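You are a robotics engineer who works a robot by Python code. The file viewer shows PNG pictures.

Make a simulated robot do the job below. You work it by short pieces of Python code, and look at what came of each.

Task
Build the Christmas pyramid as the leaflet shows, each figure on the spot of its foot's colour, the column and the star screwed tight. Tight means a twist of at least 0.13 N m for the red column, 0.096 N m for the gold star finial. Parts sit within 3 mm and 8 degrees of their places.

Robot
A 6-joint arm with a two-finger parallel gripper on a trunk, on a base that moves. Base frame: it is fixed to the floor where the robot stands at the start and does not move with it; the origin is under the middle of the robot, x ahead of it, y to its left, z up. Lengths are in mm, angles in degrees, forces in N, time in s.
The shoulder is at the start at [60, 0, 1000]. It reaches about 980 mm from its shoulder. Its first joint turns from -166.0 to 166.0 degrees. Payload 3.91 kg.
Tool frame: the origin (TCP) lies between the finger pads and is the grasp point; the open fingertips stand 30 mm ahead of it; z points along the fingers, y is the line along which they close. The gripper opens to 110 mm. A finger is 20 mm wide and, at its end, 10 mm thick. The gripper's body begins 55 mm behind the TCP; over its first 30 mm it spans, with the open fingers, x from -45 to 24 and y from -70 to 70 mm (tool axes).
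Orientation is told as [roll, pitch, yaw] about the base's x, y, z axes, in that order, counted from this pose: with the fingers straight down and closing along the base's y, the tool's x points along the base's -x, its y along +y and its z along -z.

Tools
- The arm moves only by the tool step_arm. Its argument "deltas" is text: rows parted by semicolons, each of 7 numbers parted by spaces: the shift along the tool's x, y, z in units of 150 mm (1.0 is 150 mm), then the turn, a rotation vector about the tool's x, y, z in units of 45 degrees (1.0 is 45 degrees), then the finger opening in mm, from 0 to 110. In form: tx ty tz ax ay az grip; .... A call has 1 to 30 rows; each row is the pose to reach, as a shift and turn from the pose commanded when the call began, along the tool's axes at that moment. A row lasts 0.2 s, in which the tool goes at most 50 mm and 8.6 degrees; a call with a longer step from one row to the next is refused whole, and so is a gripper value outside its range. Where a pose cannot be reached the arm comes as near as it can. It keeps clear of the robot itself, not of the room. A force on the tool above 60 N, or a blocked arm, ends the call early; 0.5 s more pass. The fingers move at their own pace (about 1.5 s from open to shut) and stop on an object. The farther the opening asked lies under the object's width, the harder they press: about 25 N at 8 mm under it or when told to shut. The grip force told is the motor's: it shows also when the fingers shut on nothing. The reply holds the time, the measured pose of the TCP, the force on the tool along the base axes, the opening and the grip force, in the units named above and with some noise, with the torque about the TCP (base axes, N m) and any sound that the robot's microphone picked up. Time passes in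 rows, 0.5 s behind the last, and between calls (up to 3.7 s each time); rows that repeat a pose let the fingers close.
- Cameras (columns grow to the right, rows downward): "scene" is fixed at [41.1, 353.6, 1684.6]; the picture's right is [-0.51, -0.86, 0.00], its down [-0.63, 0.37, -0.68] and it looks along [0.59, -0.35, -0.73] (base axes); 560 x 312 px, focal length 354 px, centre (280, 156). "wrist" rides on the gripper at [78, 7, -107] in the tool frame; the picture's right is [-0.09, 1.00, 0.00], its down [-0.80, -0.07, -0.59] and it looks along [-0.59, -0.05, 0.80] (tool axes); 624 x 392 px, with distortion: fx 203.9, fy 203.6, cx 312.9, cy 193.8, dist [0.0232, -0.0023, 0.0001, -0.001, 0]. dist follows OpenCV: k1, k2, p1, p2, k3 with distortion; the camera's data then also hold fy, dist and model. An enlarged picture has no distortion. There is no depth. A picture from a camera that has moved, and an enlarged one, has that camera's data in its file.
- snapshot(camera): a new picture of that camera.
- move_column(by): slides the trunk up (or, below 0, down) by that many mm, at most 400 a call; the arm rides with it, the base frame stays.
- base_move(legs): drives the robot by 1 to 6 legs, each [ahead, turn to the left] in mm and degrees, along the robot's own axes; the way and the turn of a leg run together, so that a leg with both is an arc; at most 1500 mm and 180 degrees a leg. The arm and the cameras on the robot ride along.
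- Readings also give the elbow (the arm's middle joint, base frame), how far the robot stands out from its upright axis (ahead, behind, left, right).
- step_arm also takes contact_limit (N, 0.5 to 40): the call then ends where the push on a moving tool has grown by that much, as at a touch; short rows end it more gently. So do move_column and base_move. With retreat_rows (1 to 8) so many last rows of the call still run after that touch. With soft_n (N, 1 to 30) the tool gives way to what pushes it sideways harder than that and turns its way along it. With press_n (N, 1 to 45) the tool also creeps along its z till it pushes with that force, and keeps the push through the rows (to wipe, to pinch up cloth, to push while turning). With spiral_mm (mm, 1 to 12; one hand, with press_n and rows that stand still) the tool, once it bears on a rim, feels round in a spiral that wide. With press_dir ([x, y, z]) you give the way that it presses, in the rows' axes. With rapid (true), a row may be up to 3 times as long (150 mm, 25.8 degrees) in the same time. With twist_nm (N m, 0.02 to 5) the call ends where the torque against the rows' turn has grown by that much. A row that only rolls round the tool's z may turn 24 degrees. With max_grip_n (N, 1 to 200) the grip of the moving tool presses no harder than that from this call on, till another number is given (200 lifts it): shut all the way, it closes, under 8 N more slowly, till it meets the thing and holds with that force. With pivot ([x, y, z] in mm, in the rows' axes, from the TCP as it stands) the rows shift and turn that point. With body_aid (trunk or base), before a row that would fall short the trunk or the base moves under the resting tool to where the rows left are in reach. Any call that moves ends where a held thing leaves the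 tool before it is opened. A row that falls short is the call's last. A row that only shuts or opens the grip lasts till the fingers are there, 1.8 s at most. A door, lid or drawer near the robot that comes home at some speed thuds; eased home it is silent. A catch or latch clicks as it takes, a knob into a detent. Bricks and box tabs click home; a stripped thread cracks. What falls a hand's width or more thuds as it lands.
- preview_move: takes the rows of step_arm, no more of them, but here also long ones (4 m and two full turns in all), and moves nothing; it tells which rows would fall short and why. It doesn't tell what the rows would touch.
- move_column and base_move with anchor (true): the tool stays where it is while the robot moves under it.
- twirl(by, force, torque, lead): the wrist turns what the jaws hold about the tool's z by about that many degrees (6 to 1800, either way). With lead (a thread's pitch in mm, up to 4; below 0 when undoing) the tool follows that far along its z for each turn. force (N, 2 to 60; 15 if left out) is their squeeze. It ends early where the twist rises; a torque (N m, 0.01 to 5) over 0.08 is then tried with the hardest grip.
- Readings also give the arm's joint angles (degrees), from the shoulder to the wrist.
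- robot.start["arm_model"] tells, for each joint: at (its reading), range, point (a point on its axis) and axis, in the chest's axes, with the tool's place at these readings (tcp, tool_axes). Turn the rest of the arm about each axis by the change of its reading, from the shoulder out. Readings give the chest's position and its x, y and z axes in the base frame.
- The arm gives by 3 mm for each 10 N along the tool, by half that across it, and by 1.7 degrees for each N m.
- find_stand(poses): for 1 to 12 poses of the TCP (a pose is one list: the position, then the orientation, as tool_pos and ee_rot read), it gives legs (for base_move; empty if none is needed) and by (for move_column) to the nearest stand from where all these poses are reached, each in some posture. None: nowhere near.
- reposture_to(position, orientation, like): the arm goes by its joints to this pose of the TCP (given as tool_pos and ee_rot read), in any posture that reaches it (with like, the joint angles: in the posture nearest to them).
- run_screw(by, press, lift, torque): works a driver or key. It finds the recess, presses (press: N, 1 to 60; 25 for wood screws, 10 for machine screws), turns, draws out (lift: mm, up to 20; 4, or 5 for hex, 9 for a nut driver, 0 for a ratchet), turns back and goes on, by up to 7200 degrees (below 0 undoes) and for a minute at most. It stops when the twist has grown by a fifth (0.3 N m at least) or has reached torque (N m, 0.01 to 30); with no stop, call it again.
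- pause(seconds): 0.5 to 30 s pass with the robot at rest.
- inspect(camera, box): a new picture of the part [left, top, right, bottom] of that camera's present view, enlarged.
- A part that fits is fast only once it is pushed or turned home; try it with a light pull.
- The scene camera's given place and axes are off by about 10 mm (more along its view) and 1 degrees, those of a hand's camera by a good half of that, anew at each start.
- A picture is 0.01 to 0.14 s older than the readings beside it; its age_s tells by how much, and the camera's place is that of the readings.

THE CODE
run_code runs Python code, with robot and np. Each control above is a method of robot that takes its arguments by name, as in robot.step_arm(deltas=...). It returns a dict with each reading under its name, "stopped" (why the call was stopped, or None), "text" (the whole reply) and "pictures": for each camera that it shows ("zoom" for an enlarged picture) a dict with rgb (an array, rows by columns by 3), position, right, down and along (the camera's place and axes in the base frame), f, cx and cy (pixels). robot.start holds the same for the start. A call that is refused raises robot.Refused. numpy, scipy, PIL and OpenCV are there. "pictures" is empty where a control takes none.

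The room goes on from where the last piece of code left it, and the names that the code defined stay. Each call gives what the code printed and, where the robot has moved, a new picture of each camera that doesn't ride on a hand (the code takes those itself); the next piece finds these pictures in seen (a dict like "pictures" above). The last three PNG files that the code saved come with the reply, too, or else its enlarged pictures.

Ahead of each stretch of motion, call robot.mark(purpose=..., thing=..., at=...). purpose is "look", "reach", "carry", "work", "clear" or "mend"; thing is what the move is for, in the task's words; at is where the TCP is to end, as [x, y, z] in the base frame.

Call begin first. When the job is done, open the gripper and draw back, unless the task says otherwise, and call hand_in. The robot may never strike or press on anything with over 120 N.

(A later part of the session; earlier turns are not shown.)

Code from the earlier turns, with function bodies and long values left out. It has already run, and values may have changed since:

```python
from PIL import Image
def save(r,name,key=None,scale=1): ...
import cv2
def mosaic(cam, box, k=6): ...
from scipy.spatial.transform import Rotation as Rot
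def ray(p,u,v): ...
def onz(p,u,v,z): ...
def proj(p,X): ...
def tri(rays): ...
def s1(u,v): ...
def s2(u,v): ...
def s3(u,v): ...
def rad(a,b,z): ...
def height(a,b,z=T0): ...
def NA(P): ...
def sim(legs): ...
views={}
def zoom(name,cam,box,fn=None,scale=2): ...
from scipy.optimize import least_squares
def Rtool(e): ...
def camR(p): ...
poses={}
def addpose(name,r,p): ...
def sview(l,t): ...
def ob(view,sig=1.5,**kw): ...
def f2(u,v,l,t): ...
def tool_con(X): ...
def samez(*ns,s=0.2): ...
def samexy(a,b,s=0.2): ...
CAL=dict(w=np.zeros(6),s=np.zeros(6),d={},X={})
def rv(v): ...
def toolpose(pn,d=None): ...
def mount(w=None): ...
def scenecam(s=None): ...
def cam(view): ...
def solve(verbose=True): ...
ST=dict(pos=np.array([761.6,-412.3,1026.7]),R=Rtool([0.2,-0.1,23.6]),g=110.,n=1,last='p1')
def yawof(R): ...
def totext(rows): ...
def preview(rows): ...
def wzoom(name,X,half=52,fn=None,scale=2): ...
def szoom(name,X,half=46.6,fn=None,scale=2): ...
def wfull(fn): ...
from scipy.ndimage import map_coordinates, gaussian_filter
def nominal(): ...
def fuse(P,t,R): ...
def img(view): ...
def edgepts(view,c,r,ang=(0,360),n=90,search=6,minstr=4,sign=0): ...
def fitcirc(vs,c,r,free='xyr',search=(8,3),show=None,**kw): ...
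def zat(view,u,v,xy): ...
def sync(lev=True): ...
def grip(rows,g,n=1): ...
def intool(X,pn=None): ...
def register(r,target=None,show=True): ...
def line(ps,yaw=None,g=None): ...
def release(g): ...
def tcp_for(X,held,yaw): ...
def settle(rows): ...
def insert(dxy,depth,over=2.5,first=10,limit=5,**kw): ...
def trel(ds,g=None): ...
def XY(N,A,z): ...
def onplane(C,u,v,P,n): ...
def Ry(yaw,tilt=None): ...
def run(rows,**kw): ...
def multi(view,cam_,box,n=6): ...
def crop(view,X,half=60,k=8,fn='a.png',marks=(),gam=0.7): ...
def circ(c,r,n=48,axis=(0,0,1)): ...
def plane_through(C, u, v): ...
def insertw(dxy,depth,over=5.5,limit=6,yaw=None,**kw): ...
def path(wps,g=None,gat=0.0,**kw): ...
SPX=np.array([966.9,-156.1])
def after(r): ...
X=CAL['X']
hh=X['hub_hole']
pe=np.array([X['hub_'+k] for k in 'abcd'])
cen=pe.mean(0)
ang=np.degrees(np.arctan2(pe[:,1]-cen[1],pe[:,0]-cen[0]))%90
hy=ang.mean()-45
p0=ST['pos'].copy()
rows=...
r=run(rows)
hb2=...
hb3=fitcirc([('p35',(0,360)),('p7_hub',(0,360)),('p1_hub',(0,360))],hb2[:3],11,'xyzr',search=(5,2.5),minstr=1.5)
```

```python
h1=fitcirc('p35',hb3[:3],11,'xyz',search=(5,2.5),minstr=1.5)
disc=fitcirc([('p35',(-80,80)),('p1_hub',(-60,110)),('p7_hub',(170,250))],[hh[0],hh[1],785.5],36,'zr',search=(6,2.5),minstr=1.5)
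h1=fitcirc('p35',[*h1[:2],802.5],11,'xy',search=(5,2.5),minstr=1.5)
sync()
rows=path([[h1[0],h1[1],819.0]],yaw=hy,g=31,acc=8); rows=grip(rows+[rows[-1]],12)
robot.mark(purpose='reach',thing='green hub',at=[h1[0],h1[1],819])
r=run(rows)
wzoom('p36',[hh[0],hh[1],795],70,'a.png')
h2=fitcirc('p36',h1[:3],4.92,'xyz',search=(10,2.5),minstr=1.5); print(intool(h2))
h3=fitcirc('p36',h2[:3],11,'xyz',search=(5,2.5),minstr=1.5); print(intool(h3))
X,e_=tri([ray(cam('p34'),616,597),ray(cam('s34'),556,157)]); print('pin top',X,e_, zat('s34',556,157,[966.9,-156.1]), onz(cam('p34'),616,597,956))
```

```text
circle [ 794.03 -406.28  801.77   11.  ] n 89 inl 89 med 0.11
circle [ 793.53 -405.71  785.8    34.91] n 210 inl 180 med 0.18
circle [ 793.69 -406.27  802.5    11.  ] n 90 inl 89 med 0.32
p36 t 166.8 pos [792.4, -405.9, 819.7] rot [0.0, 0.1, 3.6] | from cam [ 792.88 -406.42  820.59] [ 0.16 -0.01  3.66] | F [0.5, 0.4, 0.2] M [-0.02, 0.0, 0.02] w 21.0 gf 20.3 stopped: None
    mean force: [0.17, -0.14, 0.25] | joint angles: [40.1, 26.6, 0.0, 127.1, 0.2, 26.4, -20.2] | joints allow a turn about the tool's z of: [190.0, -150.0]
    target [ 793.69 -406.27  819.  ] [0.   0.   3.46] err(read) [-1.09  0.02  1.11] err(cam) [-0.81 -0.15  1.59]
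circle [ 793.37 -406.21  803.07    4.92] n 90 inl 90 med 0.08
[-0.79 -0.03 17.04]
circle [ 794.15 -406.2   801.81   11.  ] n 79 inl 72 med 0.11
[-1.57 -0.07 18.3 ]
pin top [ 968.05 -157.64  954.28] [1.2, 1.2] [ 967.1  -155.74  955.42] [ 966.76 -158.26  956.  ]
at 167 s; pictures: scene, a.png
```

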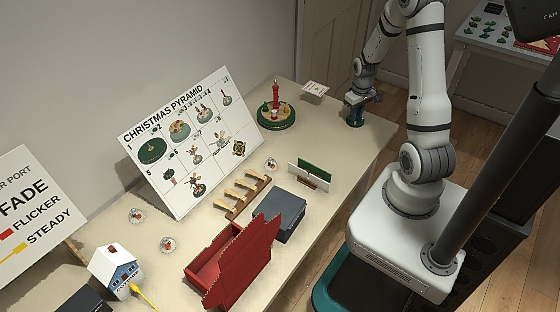

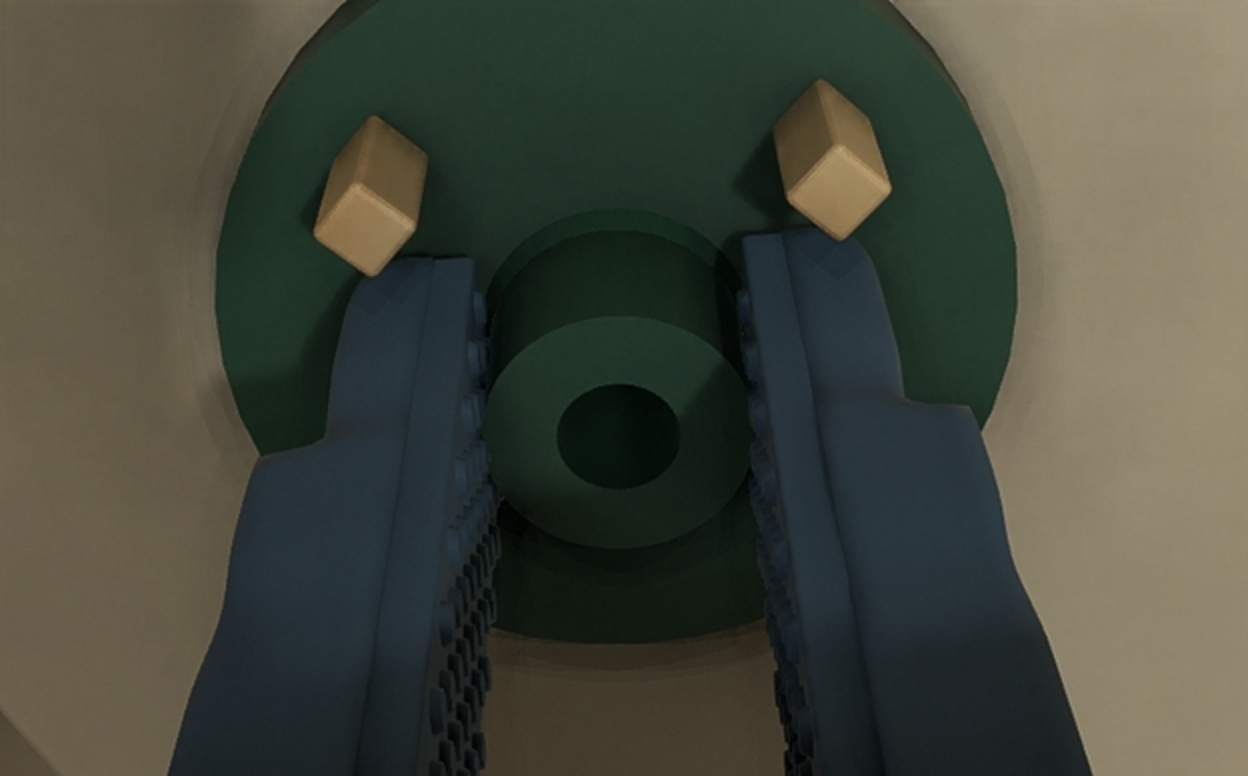

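```python
g_=fitcirc('p33',[991.7,-124,811],13.43,'xy',search=(8,2.5),ang=(90,260),minstr=2); y_=fitcirc('p33',[942,-188,811],13.43,'xy',search=(8,2.5),ang=(40,220),minstr=2)
pdir=np.degrees(np.arctan2(*(g_[:2]-y_[:2])[::-1])); print(pdir,(g_+y_)/2)
held=np.array([-1.3,-0.05,42.9]); ST['pos']=np.array([793.0,-406.2,819.8]); yw=hy+(pdir-48.46)
hov=tcp_for([SPX[0],SPX[1],968],held,yw)
rows=settle(path([[797,-402,925],[890,-265,1025],[hov[0],hov[1],1035],hov],yaw=yw,rad=45))
print(len(rows),[np.round(r_[0]) for r_ in rows])
robot.mark(purpose='carry',thing='green hub',at=list(tcp_for([SPX[0],SPX[1],922],held,yw)))
r=run(rows)
wzoom('p37',[SPX[0],SPX[1],930],110,'a.png'); szoom('s37',[SPX[0],SPX[1],950],fn='b.png')
```

```text
circle [ 991.62 -125.36  811.     13.43] n 90 inl 90 med 0.08
circle [ 942.46 -188.79  811.     13.43] n 86 inl 86 med 0.14
52.2248603186349 [ 967.04 -157.08  811.     13.43]
15 [array([ 793., -406.,  826.]), array([ 794., -405.,  846.]), array([ 795., -404.,  879.]), array([ 801., -396.,  917.]), array([ 816., -373.,  946.]), array([ 835., -345.,  966.]), array([ 854., -317.,  987.]), array([ 874., -289., 1007.]), array([ 894., -259., 1022.]), array([ 916., -227., 1029.]), array([ 939., -194., 1031.]), array([ 958., -168., 1030.]), array([ 965., -156., 1017.]), array([ 966., -156., 1011.]), array([ 966., -156., 1011.])]
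p37 t 169.9 pos [965.3, -156.3, 1009.9] rot [-0.2, 0.2, 7.1] | from cam [ 965.7  -154.97 1009.  ] [-0.18  0.16  7.25] | F [-0.7, -0.3, -0.1] M [-0.01, 0.0, 0.03] w 20.9 gf 20.4 stopped: None
    joint angles: [10.2, 29.3, 0.0, 84.6, -0.2, 66.3, 6.2] | joints allow a turn about the tool's z of: [160.0, -170.0]
    target [ 965.6  -156.21 1010.9 ] [0.   0.   7.22] err(read) [-0.12  0.52 -1.46] err(cam) [ 0.1   1.24 -1.9 ]
at 170 s; pictures: scene, a.png, b.png
```

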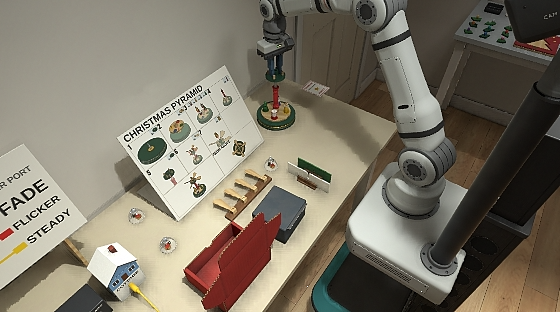

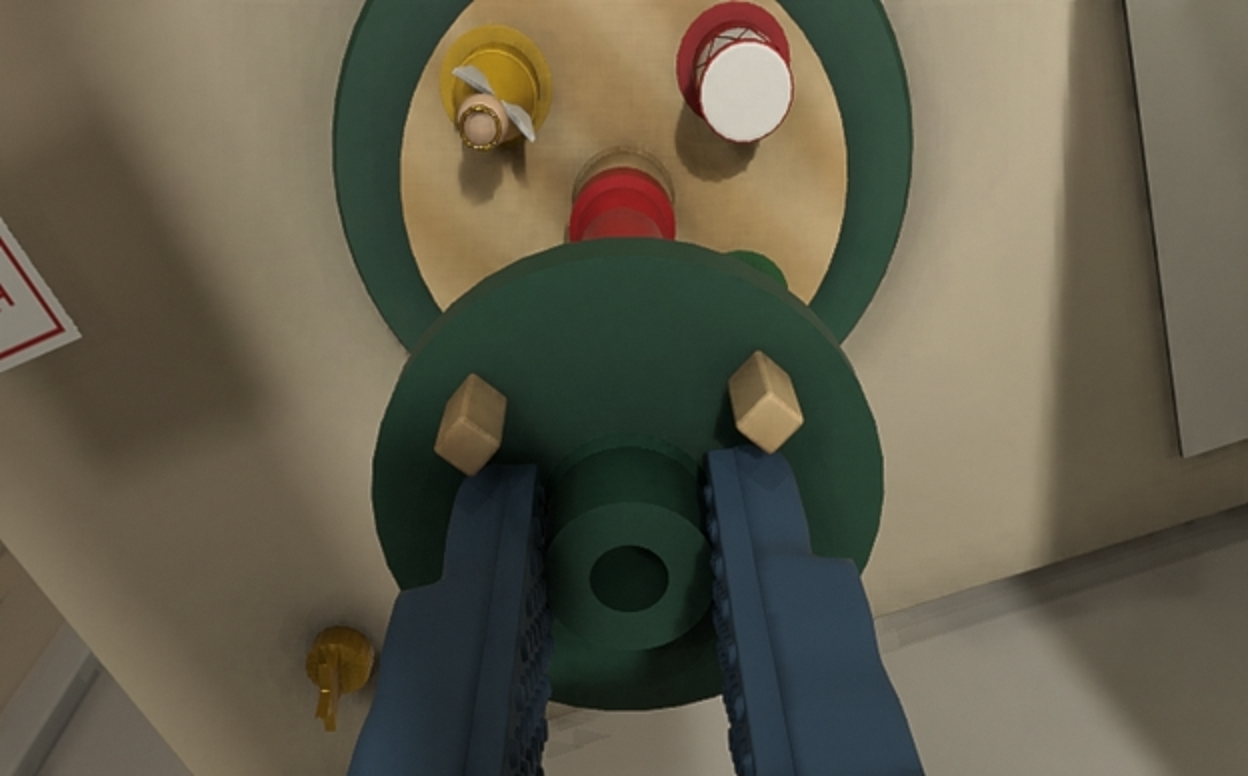

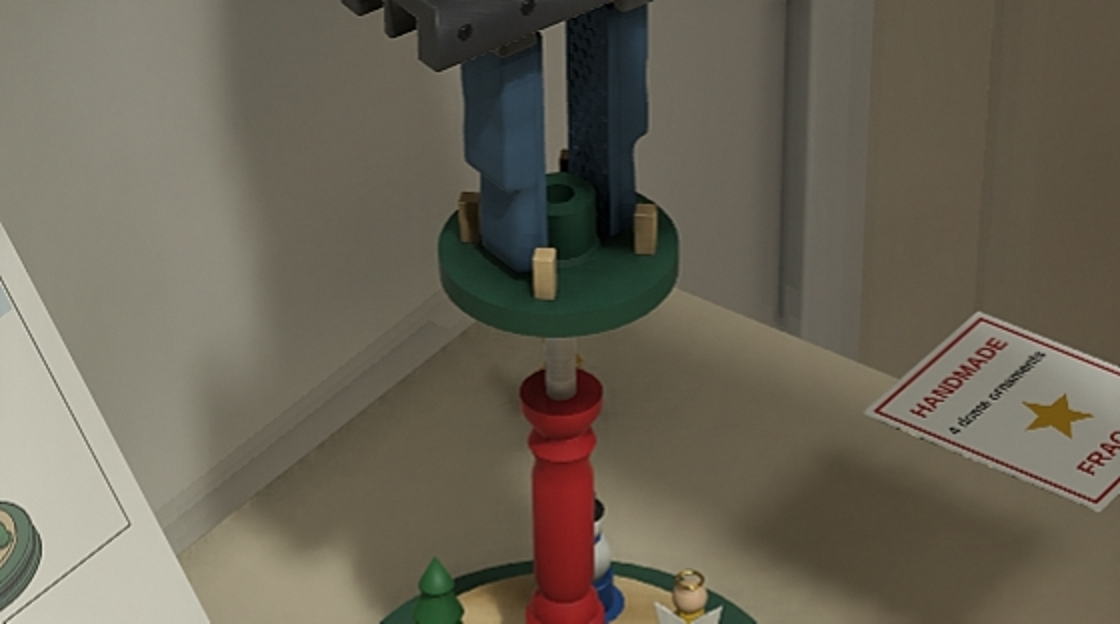

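```python
wzoom('p37star',[1145,-255,790],52,'c.png')
tp,tR=toolpose('p37')
h2=fitcirc('p37',tp+tR@[-1.3,-.05,17.8],4.92,'xy',search=(6,2.5),minstr=1.5)
cf=fitcirc('p37',[*SPX,830.3],12.2,'xy',search=(5,2.5),ang=(130,245),minstr=2)
y_=fitcirc('p37',[942.4,-188,811],13.43,'xy',search=(8,2.5),ang=(100,300),minstr=2)
o,n=plane_through(cam('s37'),560.5,360); o2,n2=plane_through(cam('s37'),559.5,193)
print('pin off',(np.array([*SPX,940])-o)@n,'hole off',(h2[:3]-o2)@n2,'hole vs pin (scene, left+)',(zat('s37',559.5,193,h2[:2])-o)@n)
d=cf[:2]-h2[:2]; print('wrist d',d, 'along left',d@n[:2])
sl=-(zat('s37',559.5,193,h2[:2])-o)@n
d=d+n[:2]*(sl-d@n[:2])*0.7; print(d)
if np.linalg.norm(d)<2:
    robot.mark(purpose='carry',thing='green hub',at=[965.6,-156.2,965])
    depth=tp[2]-42.9-922.0
    ST['pos']=tp.copy(); ST['R']=Ry(ST['yaw']); ST['yaw_next']=ST['yaw']
    zs=[3,7]+list(np.arange(11,depth-1.5,4.5))+list(np.arange(depth-0.5,depth+5,1.2))
    r=run([(tp+[d[0]*min(1,(i+1)/2),d[1]*min(1,(i+1)/2),-z],Ry(ST['yaw']),ST['g']) for i,z in enumerate(zs)],contact_limit=4)
    print('down',tp[2]-toolpose(ST['last'])[0][2],'of',depth)
    wzoom('p38',[SPX[0],SPX[1],940],75,'a.png'); szoom('s38',[SPX[0],SPX[1],930],fn='b.png')
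```

```text
circle [ 966.68 -155.65  991.64    4.92] n 90 inl 90 med 0.07
circle [ 966.73 -155.76  830.3    12.2 ] n 87 inl 86 med 0.06
circle [ 943.18 -191.18  811.     13.43] n 53 inl 33 med 0.61
pin off -0.07303716643040342 hole off 0.6349284835120323 hole vs pin (scene, left+) -0.4232051055274562
wrist d [ 0.05 -0.11] along left -0.0715099973038745
[0.21 0.19]
p38 t 173.3 pos [964.6, -157.4, 965.7] rot [-0.2, 0.2, 7.1] | from cam [ 965.86 -156.44  964.77] [-0.14  0.18  7.15] | F [-0.4, -0.4, 1.4] M [-0.01, 0.01, 0.01] w 20.9 gf 20.4 stopped: stopped in row 15: the force on the tool changed by as much as was asked; the commanded pose now lies on the row's line, as far along as the tool got
    joint angles: [10.2, 31.7, 0.0, 87.8, -0.2, 60.7, 6.2] | joints allow a turn about the tool's z of: [160.0, -170.0] | stopped in row 15: the force on the tool changed by as much as was asked; the commanded pose now lies on the row's line, as far along as the tool got
down 44.20855771816434 of 44.53883868442426
at 173 s; pictures: scene, c.png, a.png, b.png
```

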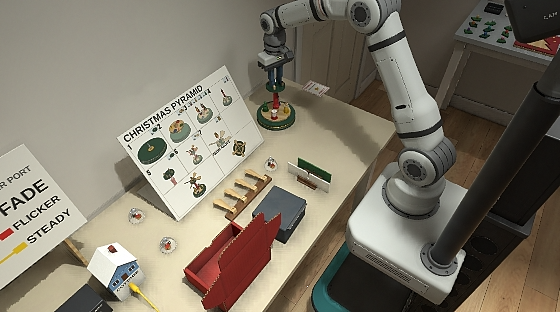

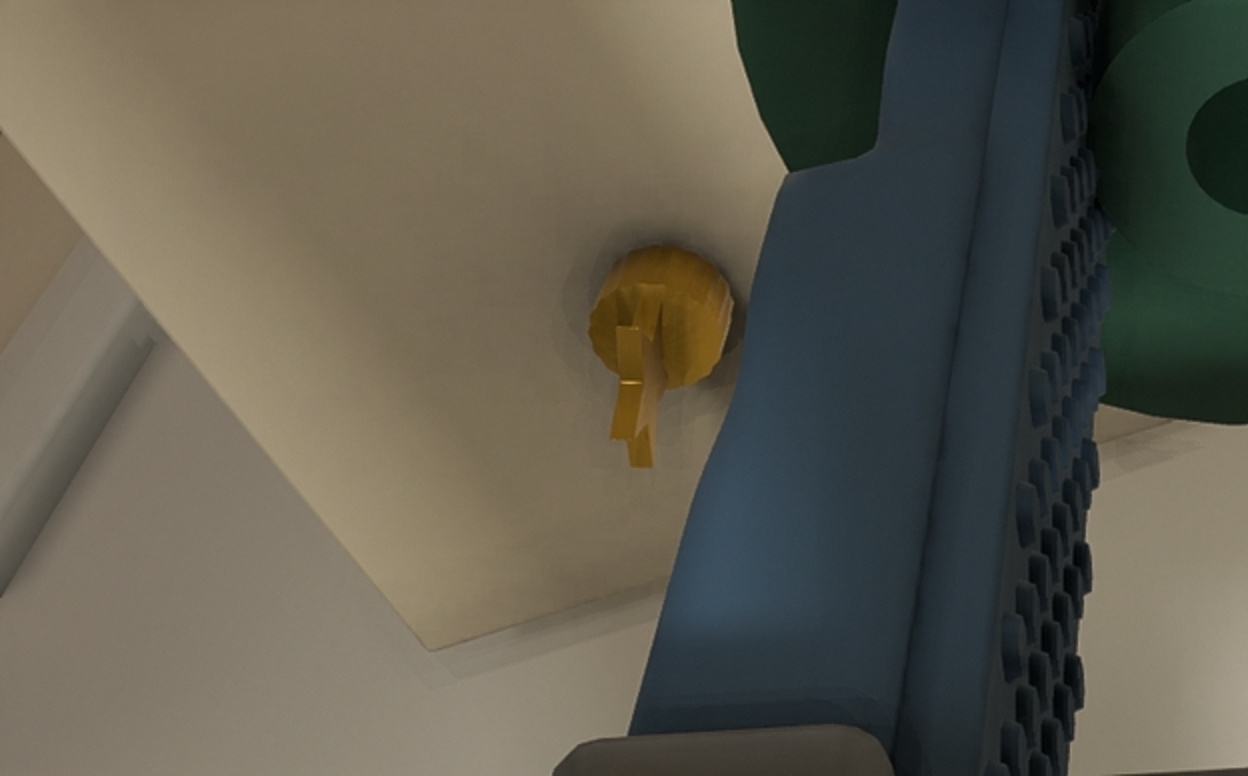

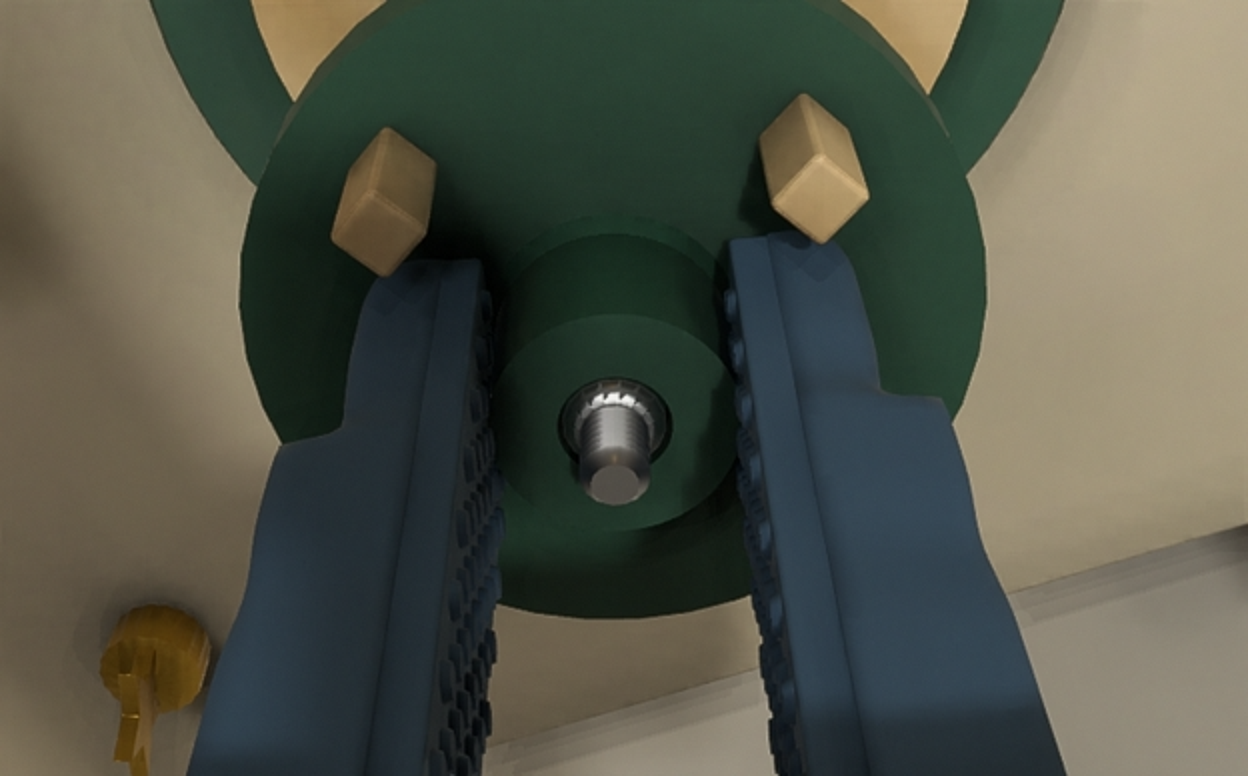

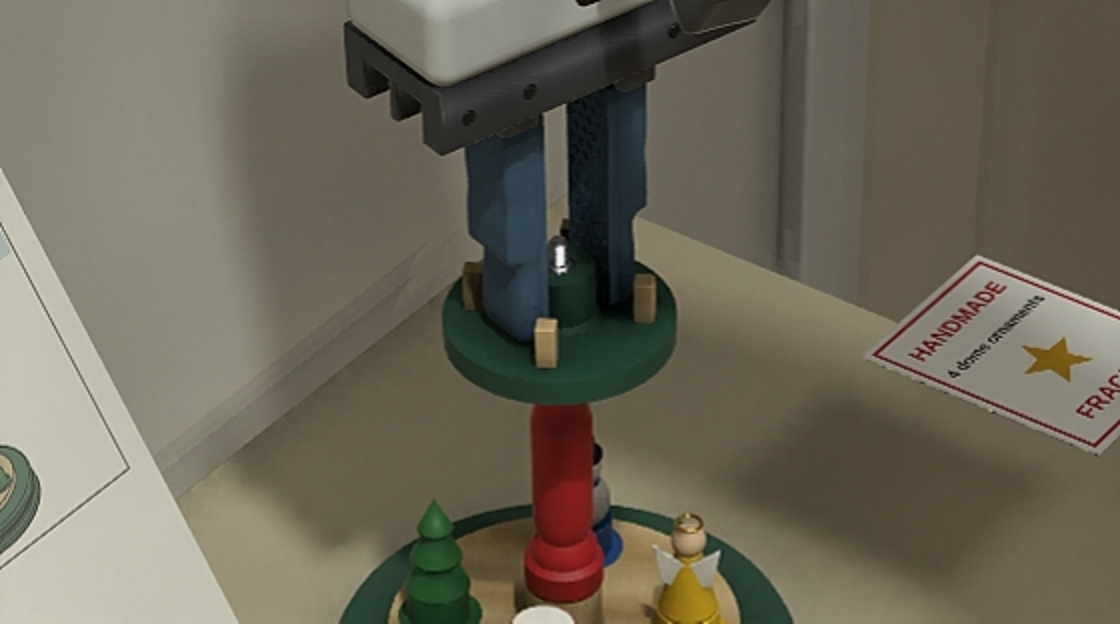

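```python
szoom('s38b1',[665,150,800],fn='a.png',scale=3); szoom('s38b4',[715,60,800],fn='b.png',scale=3)
```

```text
at 173 s; pictures: a.png, b.png
```

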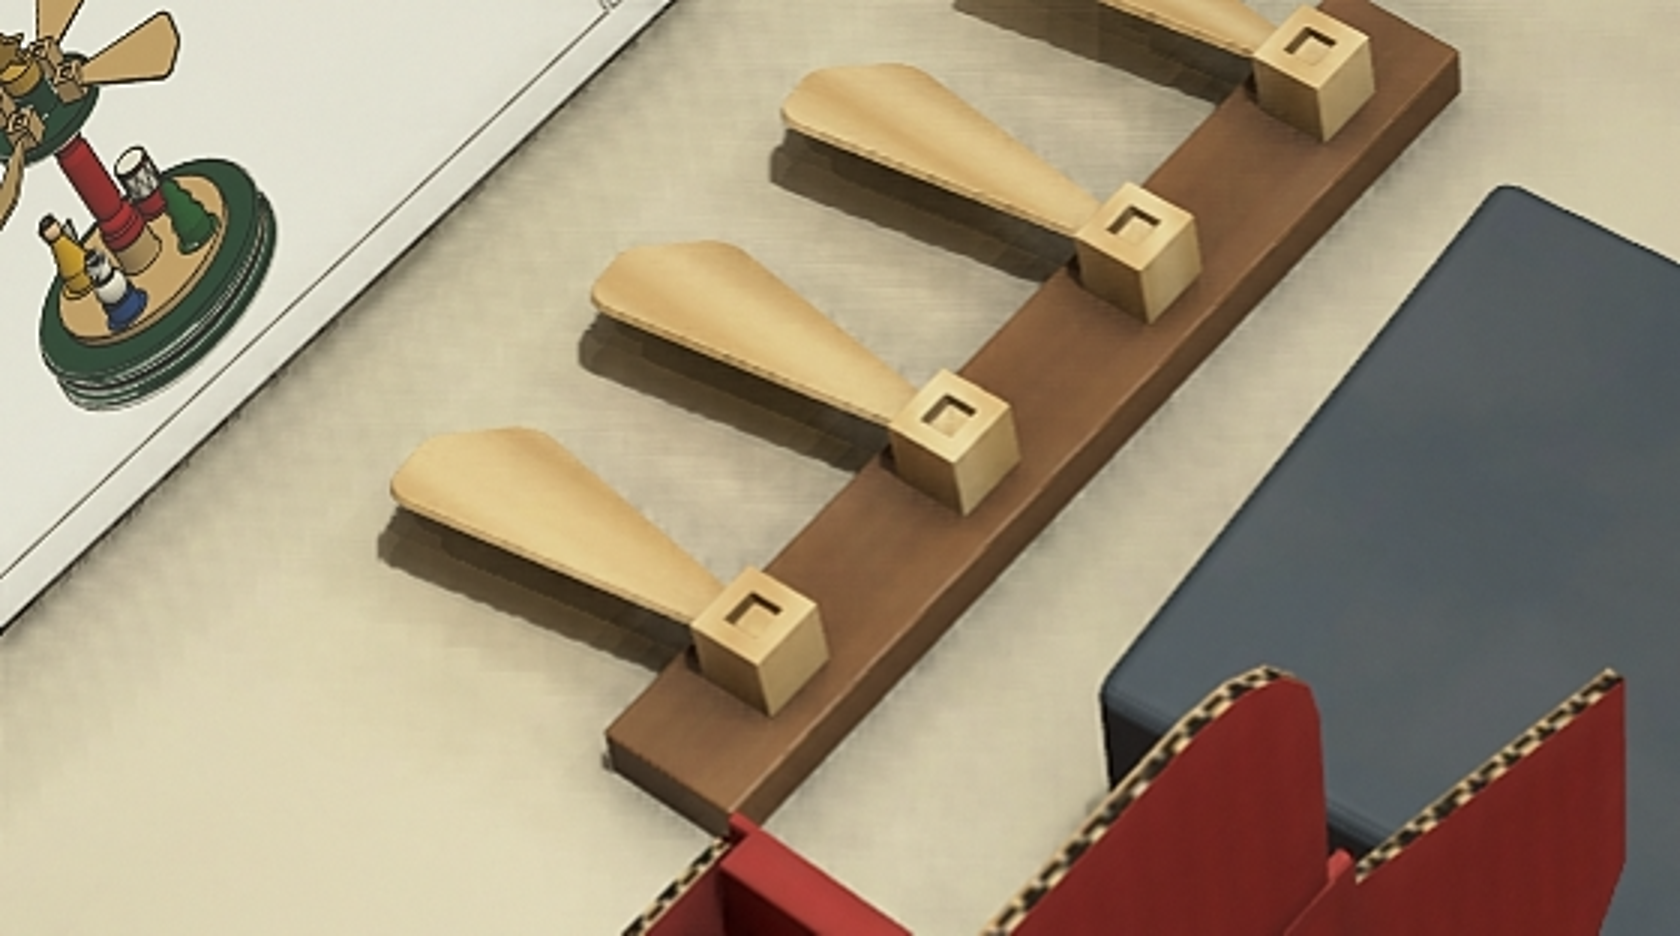

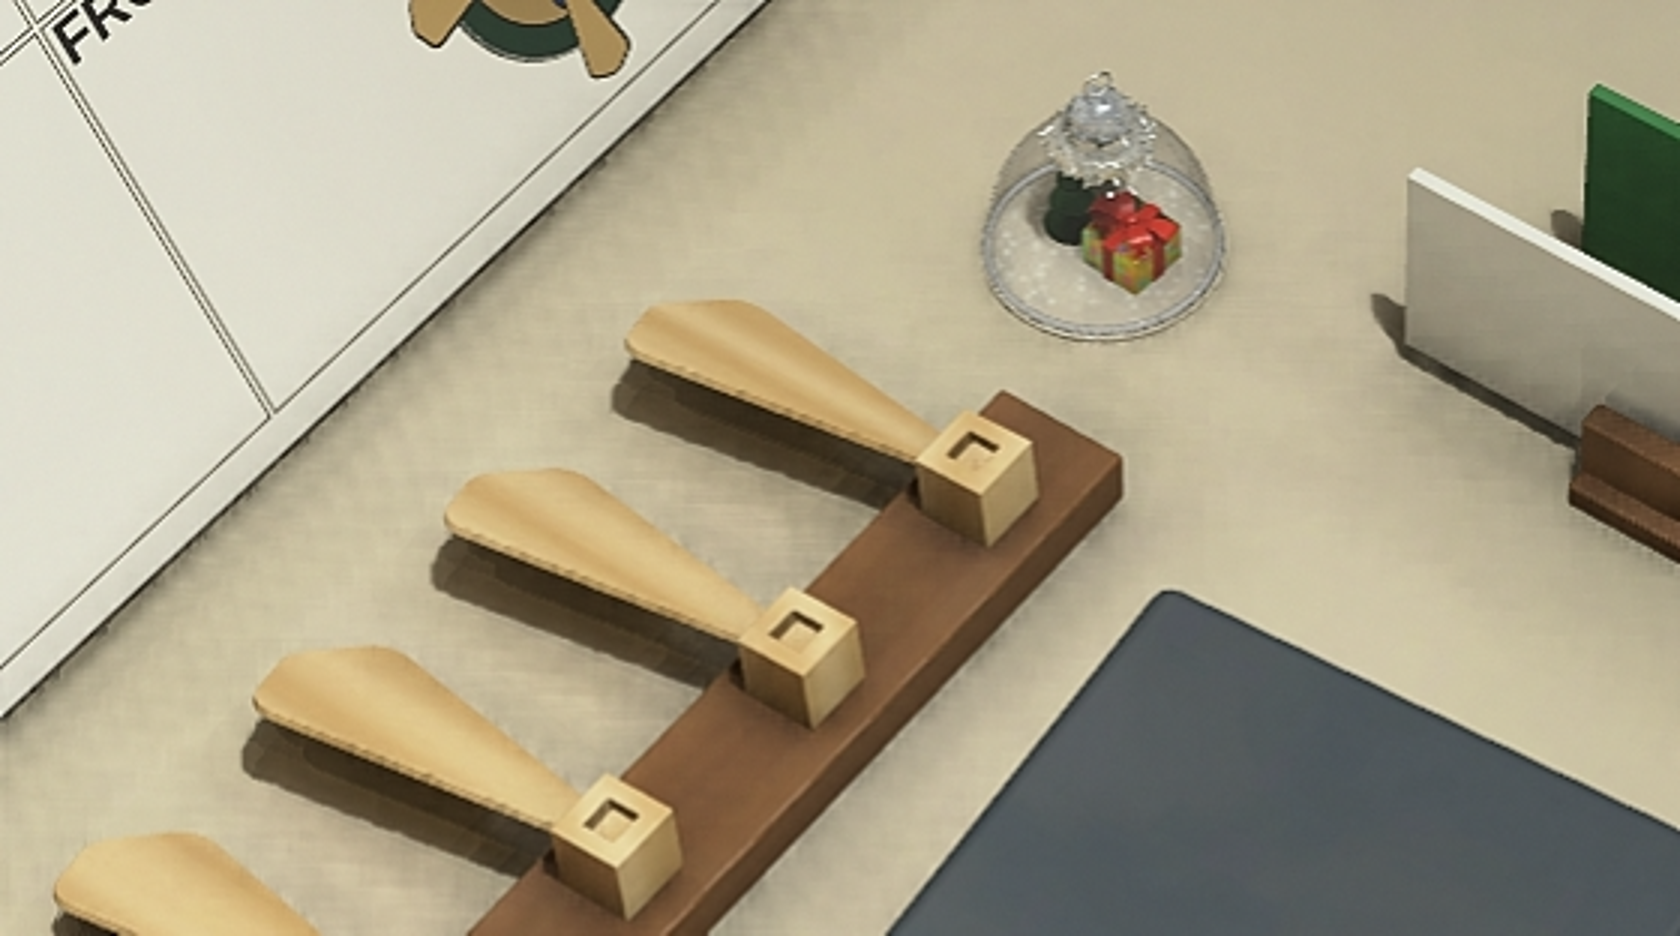

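```python
C=cam('s38b1'); BZ=CAL['X']['b4'][2]; print(CAL['X']['b4'],CAL['X']['b3'])
cor={1:[(752,567),(817,603),(758,662),(691,625)],2:[(944,369),(1009,404),(954,461),(888,425)],3:[(1130,182),(1193,216),(1141,271),(1076,237)],4:[(1306,4),(1368,37),(1319,89),(1255,57)]}
BL={}
def sqfit(P):
    P=np.array(P); c=P.mean(0); z=((P[:,0]-c[0])+1j*(P[:,1]-c[1])); a=(np.degrees(np.angle((z**4).sum()))/4-45)%90; return c,a,np.abs(z).mean()*2**.5
for k,v in cor.items():
    c,a,w_=sqfit([onz(C,*p,BZ) for p in v]); BL[k]=c; print(k,c,NA(c),a,w_)
P=onz(C,758,662,BZ); print('block bottom',zat('s38b1',771,716,P[:2]))
print('dark box corner',NA(onz(C,1505,186,851)),NA(onz(C,1102,690,851)))
p0=ST['pos'].copy(); ST['R']=Ry(ST['yaw'])
robot.mark(purpose='clear',thing='green hub',at=[p0[0],p0[1],1008])
rel=release(29); ST['g']=29
r=run(rel+path([[p0[0],p0[1],1008]]))
wzoom('p39',[SPX[0],SPX[1],940],55,'a.png'); szoom('s39',[SPX[0],SPX[1],930])
B=BL[4]
rows=settle(path([[880,-130,1005],[B[0]+12,B[1]-12,935],[B[0],B[1],905],[B[0],B[1],868]],yaw=24,rad=45,yspan=(0,0.8)))
print(len(rows),[np.round(NA(r_[0])) for r_ in rows])
robot.mark(purpose='reach',thing='first blade',at=[B[0],B[1],821])
r=run(rows)
wzoom('p40',[B[0]+10,B[1]+4,800],52,'b.png'); wfull('c.png')
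```

```text
[703.32  39.53 804.28] [682.83  85.37 804.32]
1 [642.27 175.99 804.28] [658.51 -99.22 804.28] 25.318105063448996 14.087625373211752
2 [662.73 130.46 804.28] [ 658.78 -149.14  804.28] 25.661571467503308 14.16958144636564
3 [682.81  84.79 804.28] [ 658.64 -199.02  804.28] 25.693905803442092 14.264536374355469
4 [703.03  39.08 804.28] [ 658.62 -249.01  804.28] 25.72093976316539 14.251276325595542
block bottom [633.21 178.94 788.46]
dark box corner [ 589.18 -214.21  851.  ] [580.42 -98.21 851.  ]
p39 t 174.8 pos [965.8, -158.6, 1009.3] rot [-0.2, 0.2, 7.1] | from cam [ 965.41 -156.98 1008.24] [-0.15  0.21  7.28] | F [0.3, -0.5, 0.4] M [-0.01, 0.0, 0.02] w 28.4 gf 0.0 stopped: None
    joint angles: [10.3, 29.4, 0.0, 84.6, -0.2, 66.2, 6.1] | joints allow a turn about the tool's z of: [160.0, -170.0]
    target [ 965.54 -156.71 1008.  ] [0.   0.   7.22] err(read) [ 0.07 -1.17  0.77] err(cam) [-0.13 -0.28  0.24]
14 [array([ 814., -530., 1008.]), array([ 800., -517., 1007.]), array([ 775., -495., 1006.]), array([ 751., -465., 1000.]), array([ 734., -431.,  990.]), array([ 719., -396.,  979.]), array([ 705., -361.,  967.]), array([ 690., -327.,  956.]), array([ 676., -292.,  944.]), array([ 663., -260.,  925.]), array([ 659., -250.,  894.]), array([ 659., -249.,  875.]), array([ 659., -249.,  868.]), array([ 659., -249.,  868.])]
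p40 t 178.1 pos [703.4, 39.1, 869.1] rot [0.0, 0.3, 24.0] | from cam [704.2   39.96 867.91] [ 0.04  0.21 24.02] | F [-0.1, -0.1, 0.2] M [0.01, -0.03, 0.01] w 28.4 gf 0.1 stopped: None
    joint angles: [-23.6, 24.2, 0.0, 119.4, 0.3, 36.6, 22.8] | joints allow a turn about the tool's z of: [150.0, -190.0]
    target [703.03  39.08 868.  ] [ 0.  0. 24.] err(read) [0.74 0.41 0.48] err(cam) [ 1.17  0.88 -0.09]
at 178 s; pictures: scene, a.png, b.png, c.png
```

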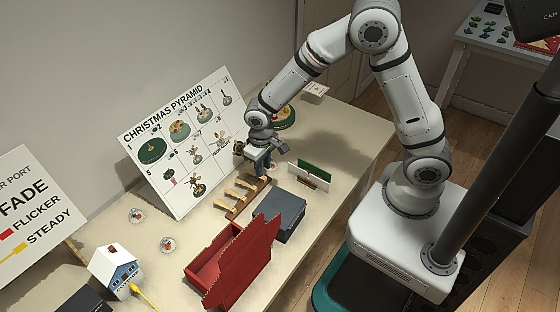

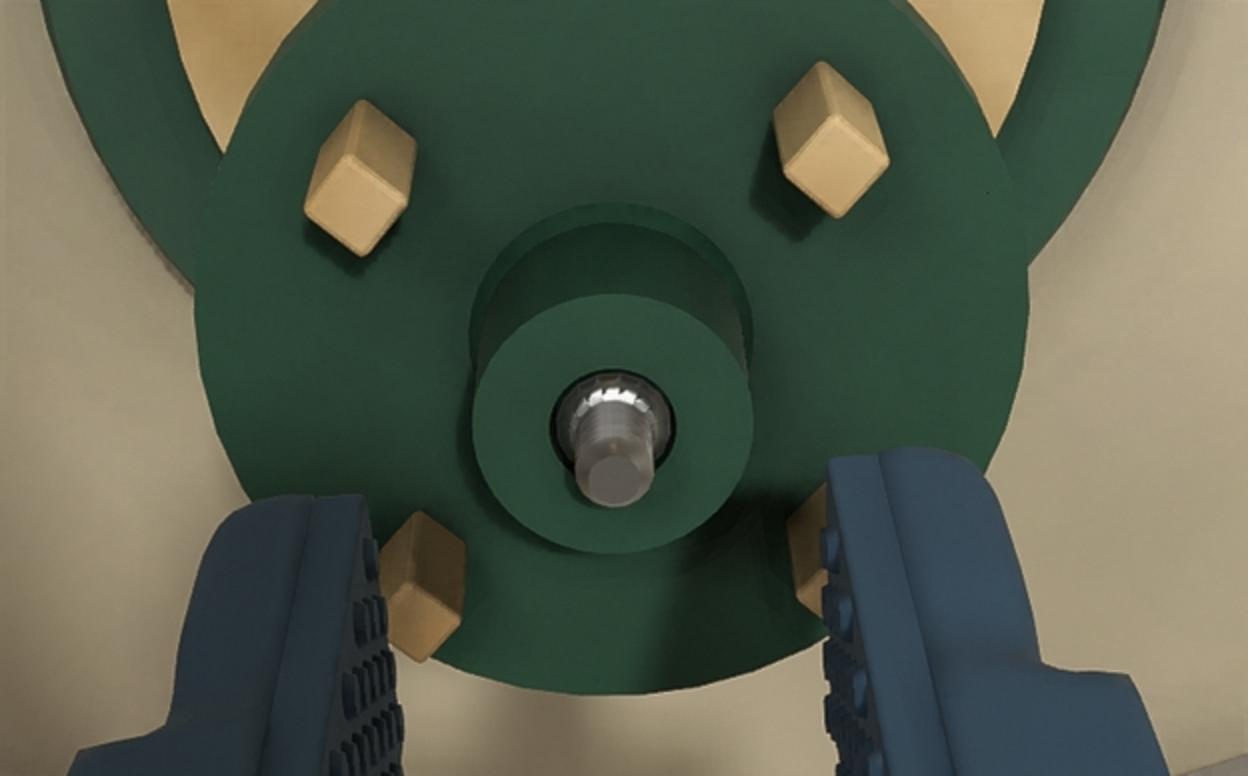

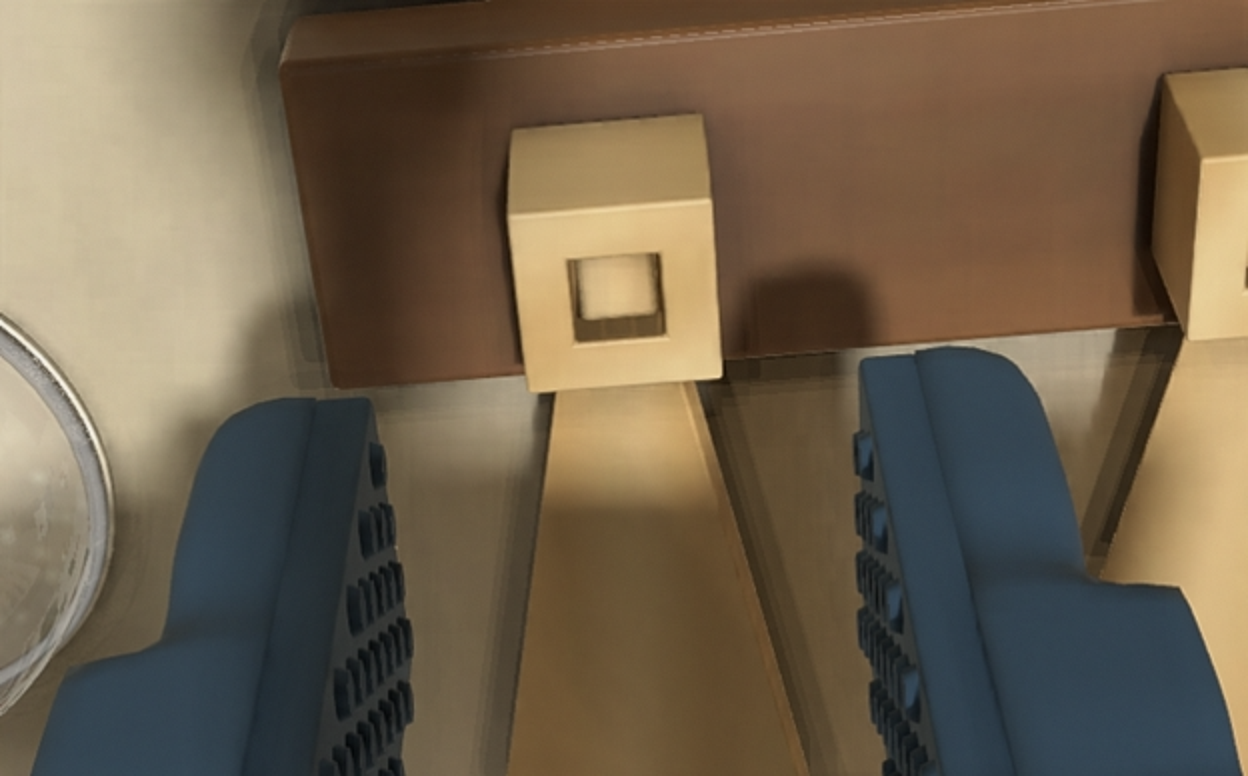

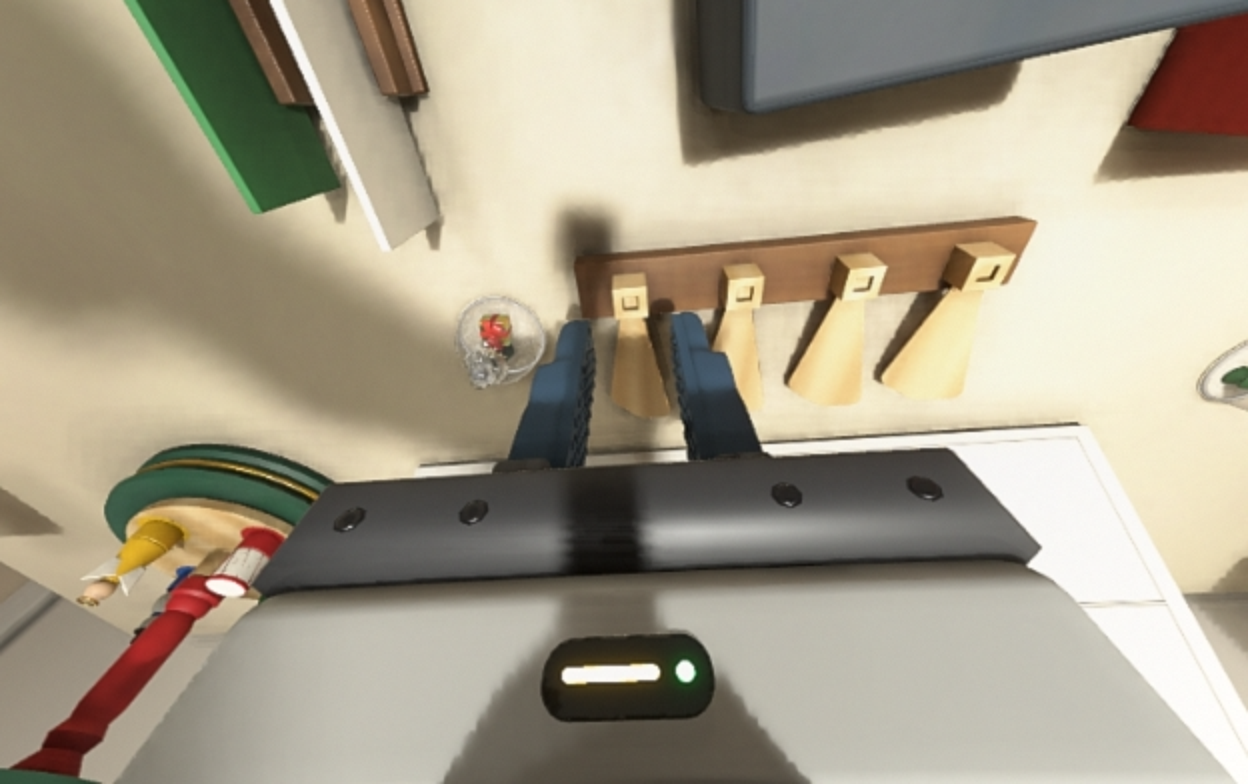

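```python
def seg(a,b,n=10,m=0.15):
    a,b=np.array(a,float),np.array(b,float); t=(b-a)/np.linalg.norm(b-a); return [(a+(b-a)*u,t) for u in np.linspace(m,1-m,n)]
def sq(h,z,sides='fnlr',c=(0,0),n=10):
    # object frame: x forward (away from camera / outward), y left, z up
    x,y=c; S_={'f':([x+h,y-h,z],[x+h,y+h,z]),'n':([x-h,y-h,z],[x-h,y+h,z]),'l':([x-h,y+h,z],[x+h,y+h,z]),'r':([x-h,y-h,z],[x+h,y-h,z])}
    return sum([seg(*S_[k],n=n) for k in sides],[])
def cr(r,z,ang=(0,360),n=40):
    return [(np.array([r*np.cos(a),r*np.sin(a),z]),np.array([-np.sin(a),np.cos(a),0])) for a in np.radians(np.linspace(*ang,n,endpoint=False))]
def OR(x): return Rot.from_euler('xyz',x[3:6],degrees=True).as_matrix()
def fitmodel(vm,x0,free=(0,1,2,5),search=(8,3,2.5),minstr=2,show=None,prior=None,quiet=False):
    """vm: list of (view, samples); x = x,y,z,roll,pitch,yaw"""
    x=np.array(x0,float); free=list(free)
    ims={v:gaussian_filter(img(v),(0.7,0.7,0)) for v,_ in vm}
    for se in search:
        E=[]
        for v,M in vm:
            C=cam(v); sc=views[v].get('sc',2); im=ims[v]; R=OR(x); L=[]
            for P,T in M:
                W=x[:3]+R@P; p=proj(C,W)/sc; q=proj(C,W+0.1*R@T)/sc-p; q/=np.linalg.norm(q); nn=np.array([q[1],-q[0]])
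                s=np.arange(-se,se+.01,0.25); xy=p+s[:,None]*nn
                if xy.min()<2 or xy[:,0].max()>im.shape[1]-2 or xy[:,1].max()>im.shape[0]-2: continue
                pr=np.array([map_coordinates(im[...,k],[xy[:,1]-.5,xy[:,0]-.5],order=1) for k in range(3)]).T
                gm=gaussian_filter(np.linalg.norm(np.gradient(pr,0.25,axis=0),axis=1),1.5); i=gm.argmax()
                if gm[i]<minstr or i<2 or i>len(s)-3: continue
                den=gm[i-1]-2*gm[i]+gm[i+1]; off=0.5*(gm[i-1]-gm[i+1])/den if den else 0
                L.append((P,p+(s[i]+off*.25)*nn,nn))
            if L: E.append((v,C,sc,np.array([l[0] for l in L]),np.array([l[1] for l in L]),np.array([l[2] for l in L])))
        def res(y,pri=True):
            z=x.copy(); z[free]=y; R=OR(z)
            o=[((np.atleast_2d(proj(C,z[:3]+P@R.T))/sc-e)*nn).sum(1) for v,C,sc,P,e,nn in E]
            if prior and pri: o.append([(z[i]-m)/s_*0.4 for i,(m,s_) in prior.items()])
            return np.concatenate(o)
        so=least_squares(res,x[free],loss='cauchy',f_scale=0.5); x[free]=so.x
    rr=res(so.x,False)
    if not quiet: print('fit',x,'n',len(rr),'of',sum(len(m) for _,m in vm),'inl',(np.abs(rr)<1).sum(),'med',round(float(np.median(np.abs(rr))),2))
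    if show:
        v,C,sc,P,e,nn=E[0]; im=cv2.resize((255*(views[v]['rgb']/255.)**0.8).astype(np.uint8),None,fx=sc,fy=sc,interpolation=cv2.INTER_CUBIC)
        for p in e*sc: cv2.circle(im,(int(p[0]),int(p[1])),2,(0,255,255),-1)
        for Pm,T in vm[0][1]:
            p=proj(C,x[:3]+OR(x)@Pm); cv2.circle(im,(int(p[0]),int(p[1])),1,(255,0,0),-1)
        Image.fromarray(im).save(show)
    return x
C=cam('p40')
for name,pp in (('outer',[(508,216),(711,199),(723,377),(529,393)]),('hole',[(566,259),(662,251),(668,338),(574,345)])):
    print(name,sqfit([onz(C,*p,BZ) for p in pp]))
P=onz(C,610,207,BZ); print(zat('p40',607,121,P[:2]))
c,a,w_=sqfit([onz(C,*p,BZ) for p in [(508,216),(711,199),(723,377),(529,393)]])
BH,HH,BD=7.2,3.4,16.0
def blockmodel(): return sq(BH,0,'nlr')+sq(HH,0,'nlrf',n=7)+sq(BH,-BD,'n')+seg([-BH,BH,-BD],[-BH,BH,0])+seg([-BH,-BH,-BD],[-BH,-BH,0])
xb=fitmodel([('p40',blockmodel())],[*c,0,0,a],free=(0,1,2,5),show='a.png')
xb=fitmodel([('p40',blockmodel())],xb,free=(0,1,2,3,4,5))
# hub
C=cam('p39'); hb=fitcirc('p39',[966.6,-157,947],11,'xyz',search=(8,2.5),minstr=1.5)
for pp in ([(348,157),(409,200),(363,258),(303,210)],[(838,116),(891,160),(838,219),(784,172)]):
    c,a,w_=sqfit([onz(C,*p,hb[2]-3) for p in pp]); print(c,a,w_,np.linalg.norm((c-hb[:3])[:2]),np.degrees(np.arctan2(*(c-hb[:3])[1::-1]))%90)
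```

```text
outer (array([704.31,  39.43, 804.28]), np.float64(24.343506795736275), np.float64(14.580593183058102))
hole (array([704.35,  39.43, 804.28]), np.float64(23.88701410000195), np.float64(7.038880735073281))
[697.79  36.39 786.73]
fit [701.69  38.4  810.61   0.     0.    24.29] n 87 of 88 inl 71 med 0.23
fit [701.84  38.48 810.62  -0.3    0.84  24.1 ] n 84 of 88 inl 77 med 0.19
circle [ 967.14 -157.09  947.39   11.  ] n 89 inl 89 med 0.09
[ 951.32 -177.2   944.39] 52.670773228687736 5.5932769717743875 25.587938678363507 51.80310271724187
[ 946.84 -141.35  944.39] 52.59717514526276 5.545223131986451 25.691508478904773 52.21855086833739
at 178 s; pictures: a.png
```

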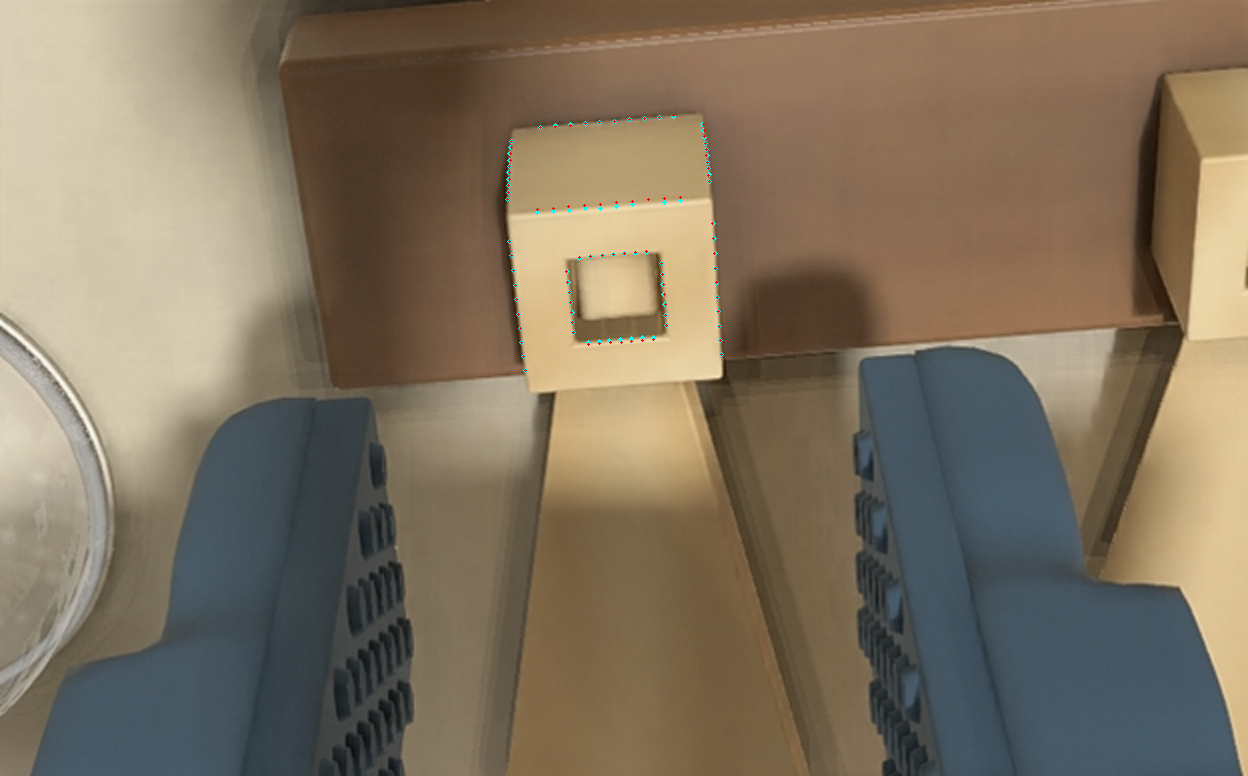

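```python
BH,HH,BD=7.45,3.52,16.7
xb=fitmodel([('p40',blockmodel())],[704.3,39.4,804.5,0,0,24.2],free=(0,1,2,5),search=(4,2.5))
xs_=fitmodel([('s38b4',sq(BH,0,'nlr')+sq(BH,-BD,'nl')+sq(HH,0,'fr',n=5))],[703,39,804.5,0,0,24.2],free=(0,1,5),search=(3,2.5),show='b.png')
xj=fitmodel([('p40',blockmodel())],[704.3,39.4,804.5,0,0,24.2],free=(0,1,5),search=(4,2.5))
def grasp_blade(xj,name):
    sync(); yw=xj[5]
    rows=path([[xj[0],xj[1],820.5]],yaw=yw,g=25,gat=0.0,acc=7); rows=grip(rows+[rows[-1]],6)
    robot.mark(purpose='reach',thing=name,at=[xj[0],xj[1],820.5])
    r=run(rows); v=ST['last']; wzoom(v,[xj[0],xj[1],800],52)
    tp,tR=toolpose(v); x0=np.r_[tp+tR@[intool(xj)[0],0,intool(xj)[2]],0,0,yawof(tR)[2]]
    x=fitmodel([(v,heldmodel())],x0,free=(0,1,2,5),search=(10,4,2.5),show='a.png'); print('in tool',intool(x),'yaw',x[5]-yawof(tR)[2],'z by pose',intool(xj)[2])
    return x
def heldmodel(): return sq(BH,0,'n',n=14)+sq(HH,0,'nlrf',n=9)+sq(BH,-BD,'n',n=14)+sq(BH,0,'lr',n=6)
x=grasp_blade(xj,'first blade')
```

```text
fit [704.12  39.32 804.9    0.     0.    24.28] n 88 of 88 inl 71 med 0.25
fit [703.49  39.43 804.5    0.     0.    26.07] n 55 of 60 inl 47 med 0.2
fit [704.26  39.37 804.5    0.     0.    24.28] n 88 of 88 inl 71 med 0.25
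p41 t 180.1 pos [705.3, 38.7, 820.5] rot [0.0, 0.0, 24.4] | from cam [703.75  38.79 821.8 ] [ 0.04 -0.08 24.57] | F [-0.3, 0.5, 3.9] M [0.03, 0.05, -0.01] w 14.6 gf 23.4 stopped: None
    mean force: [-0.11, 0.31, 3.51] | joint angles: [-23.6, 29.6, 0.0, 120.5, 0.0, 29.9, 22.6] | joints allow a turn about the tool's z of: [150.0, -190.0]
    target [704.26  39.37 820.5 ] [ 0.    0.   24.28] err(read) [ 0.26 -0.71  0.63] err(cam) [-0.51 -0.58  1.3 ]
fit [708.38  40.26 796.95   0.     0.    24.09] n 65 of 76 inl 52 med 0.23
in tool [-4.16 -0.15 24.18] yaw -0.3971726091433254 z by pose 16.62563598457529
at 180 s; pictures: scene, b.png, a.png
```

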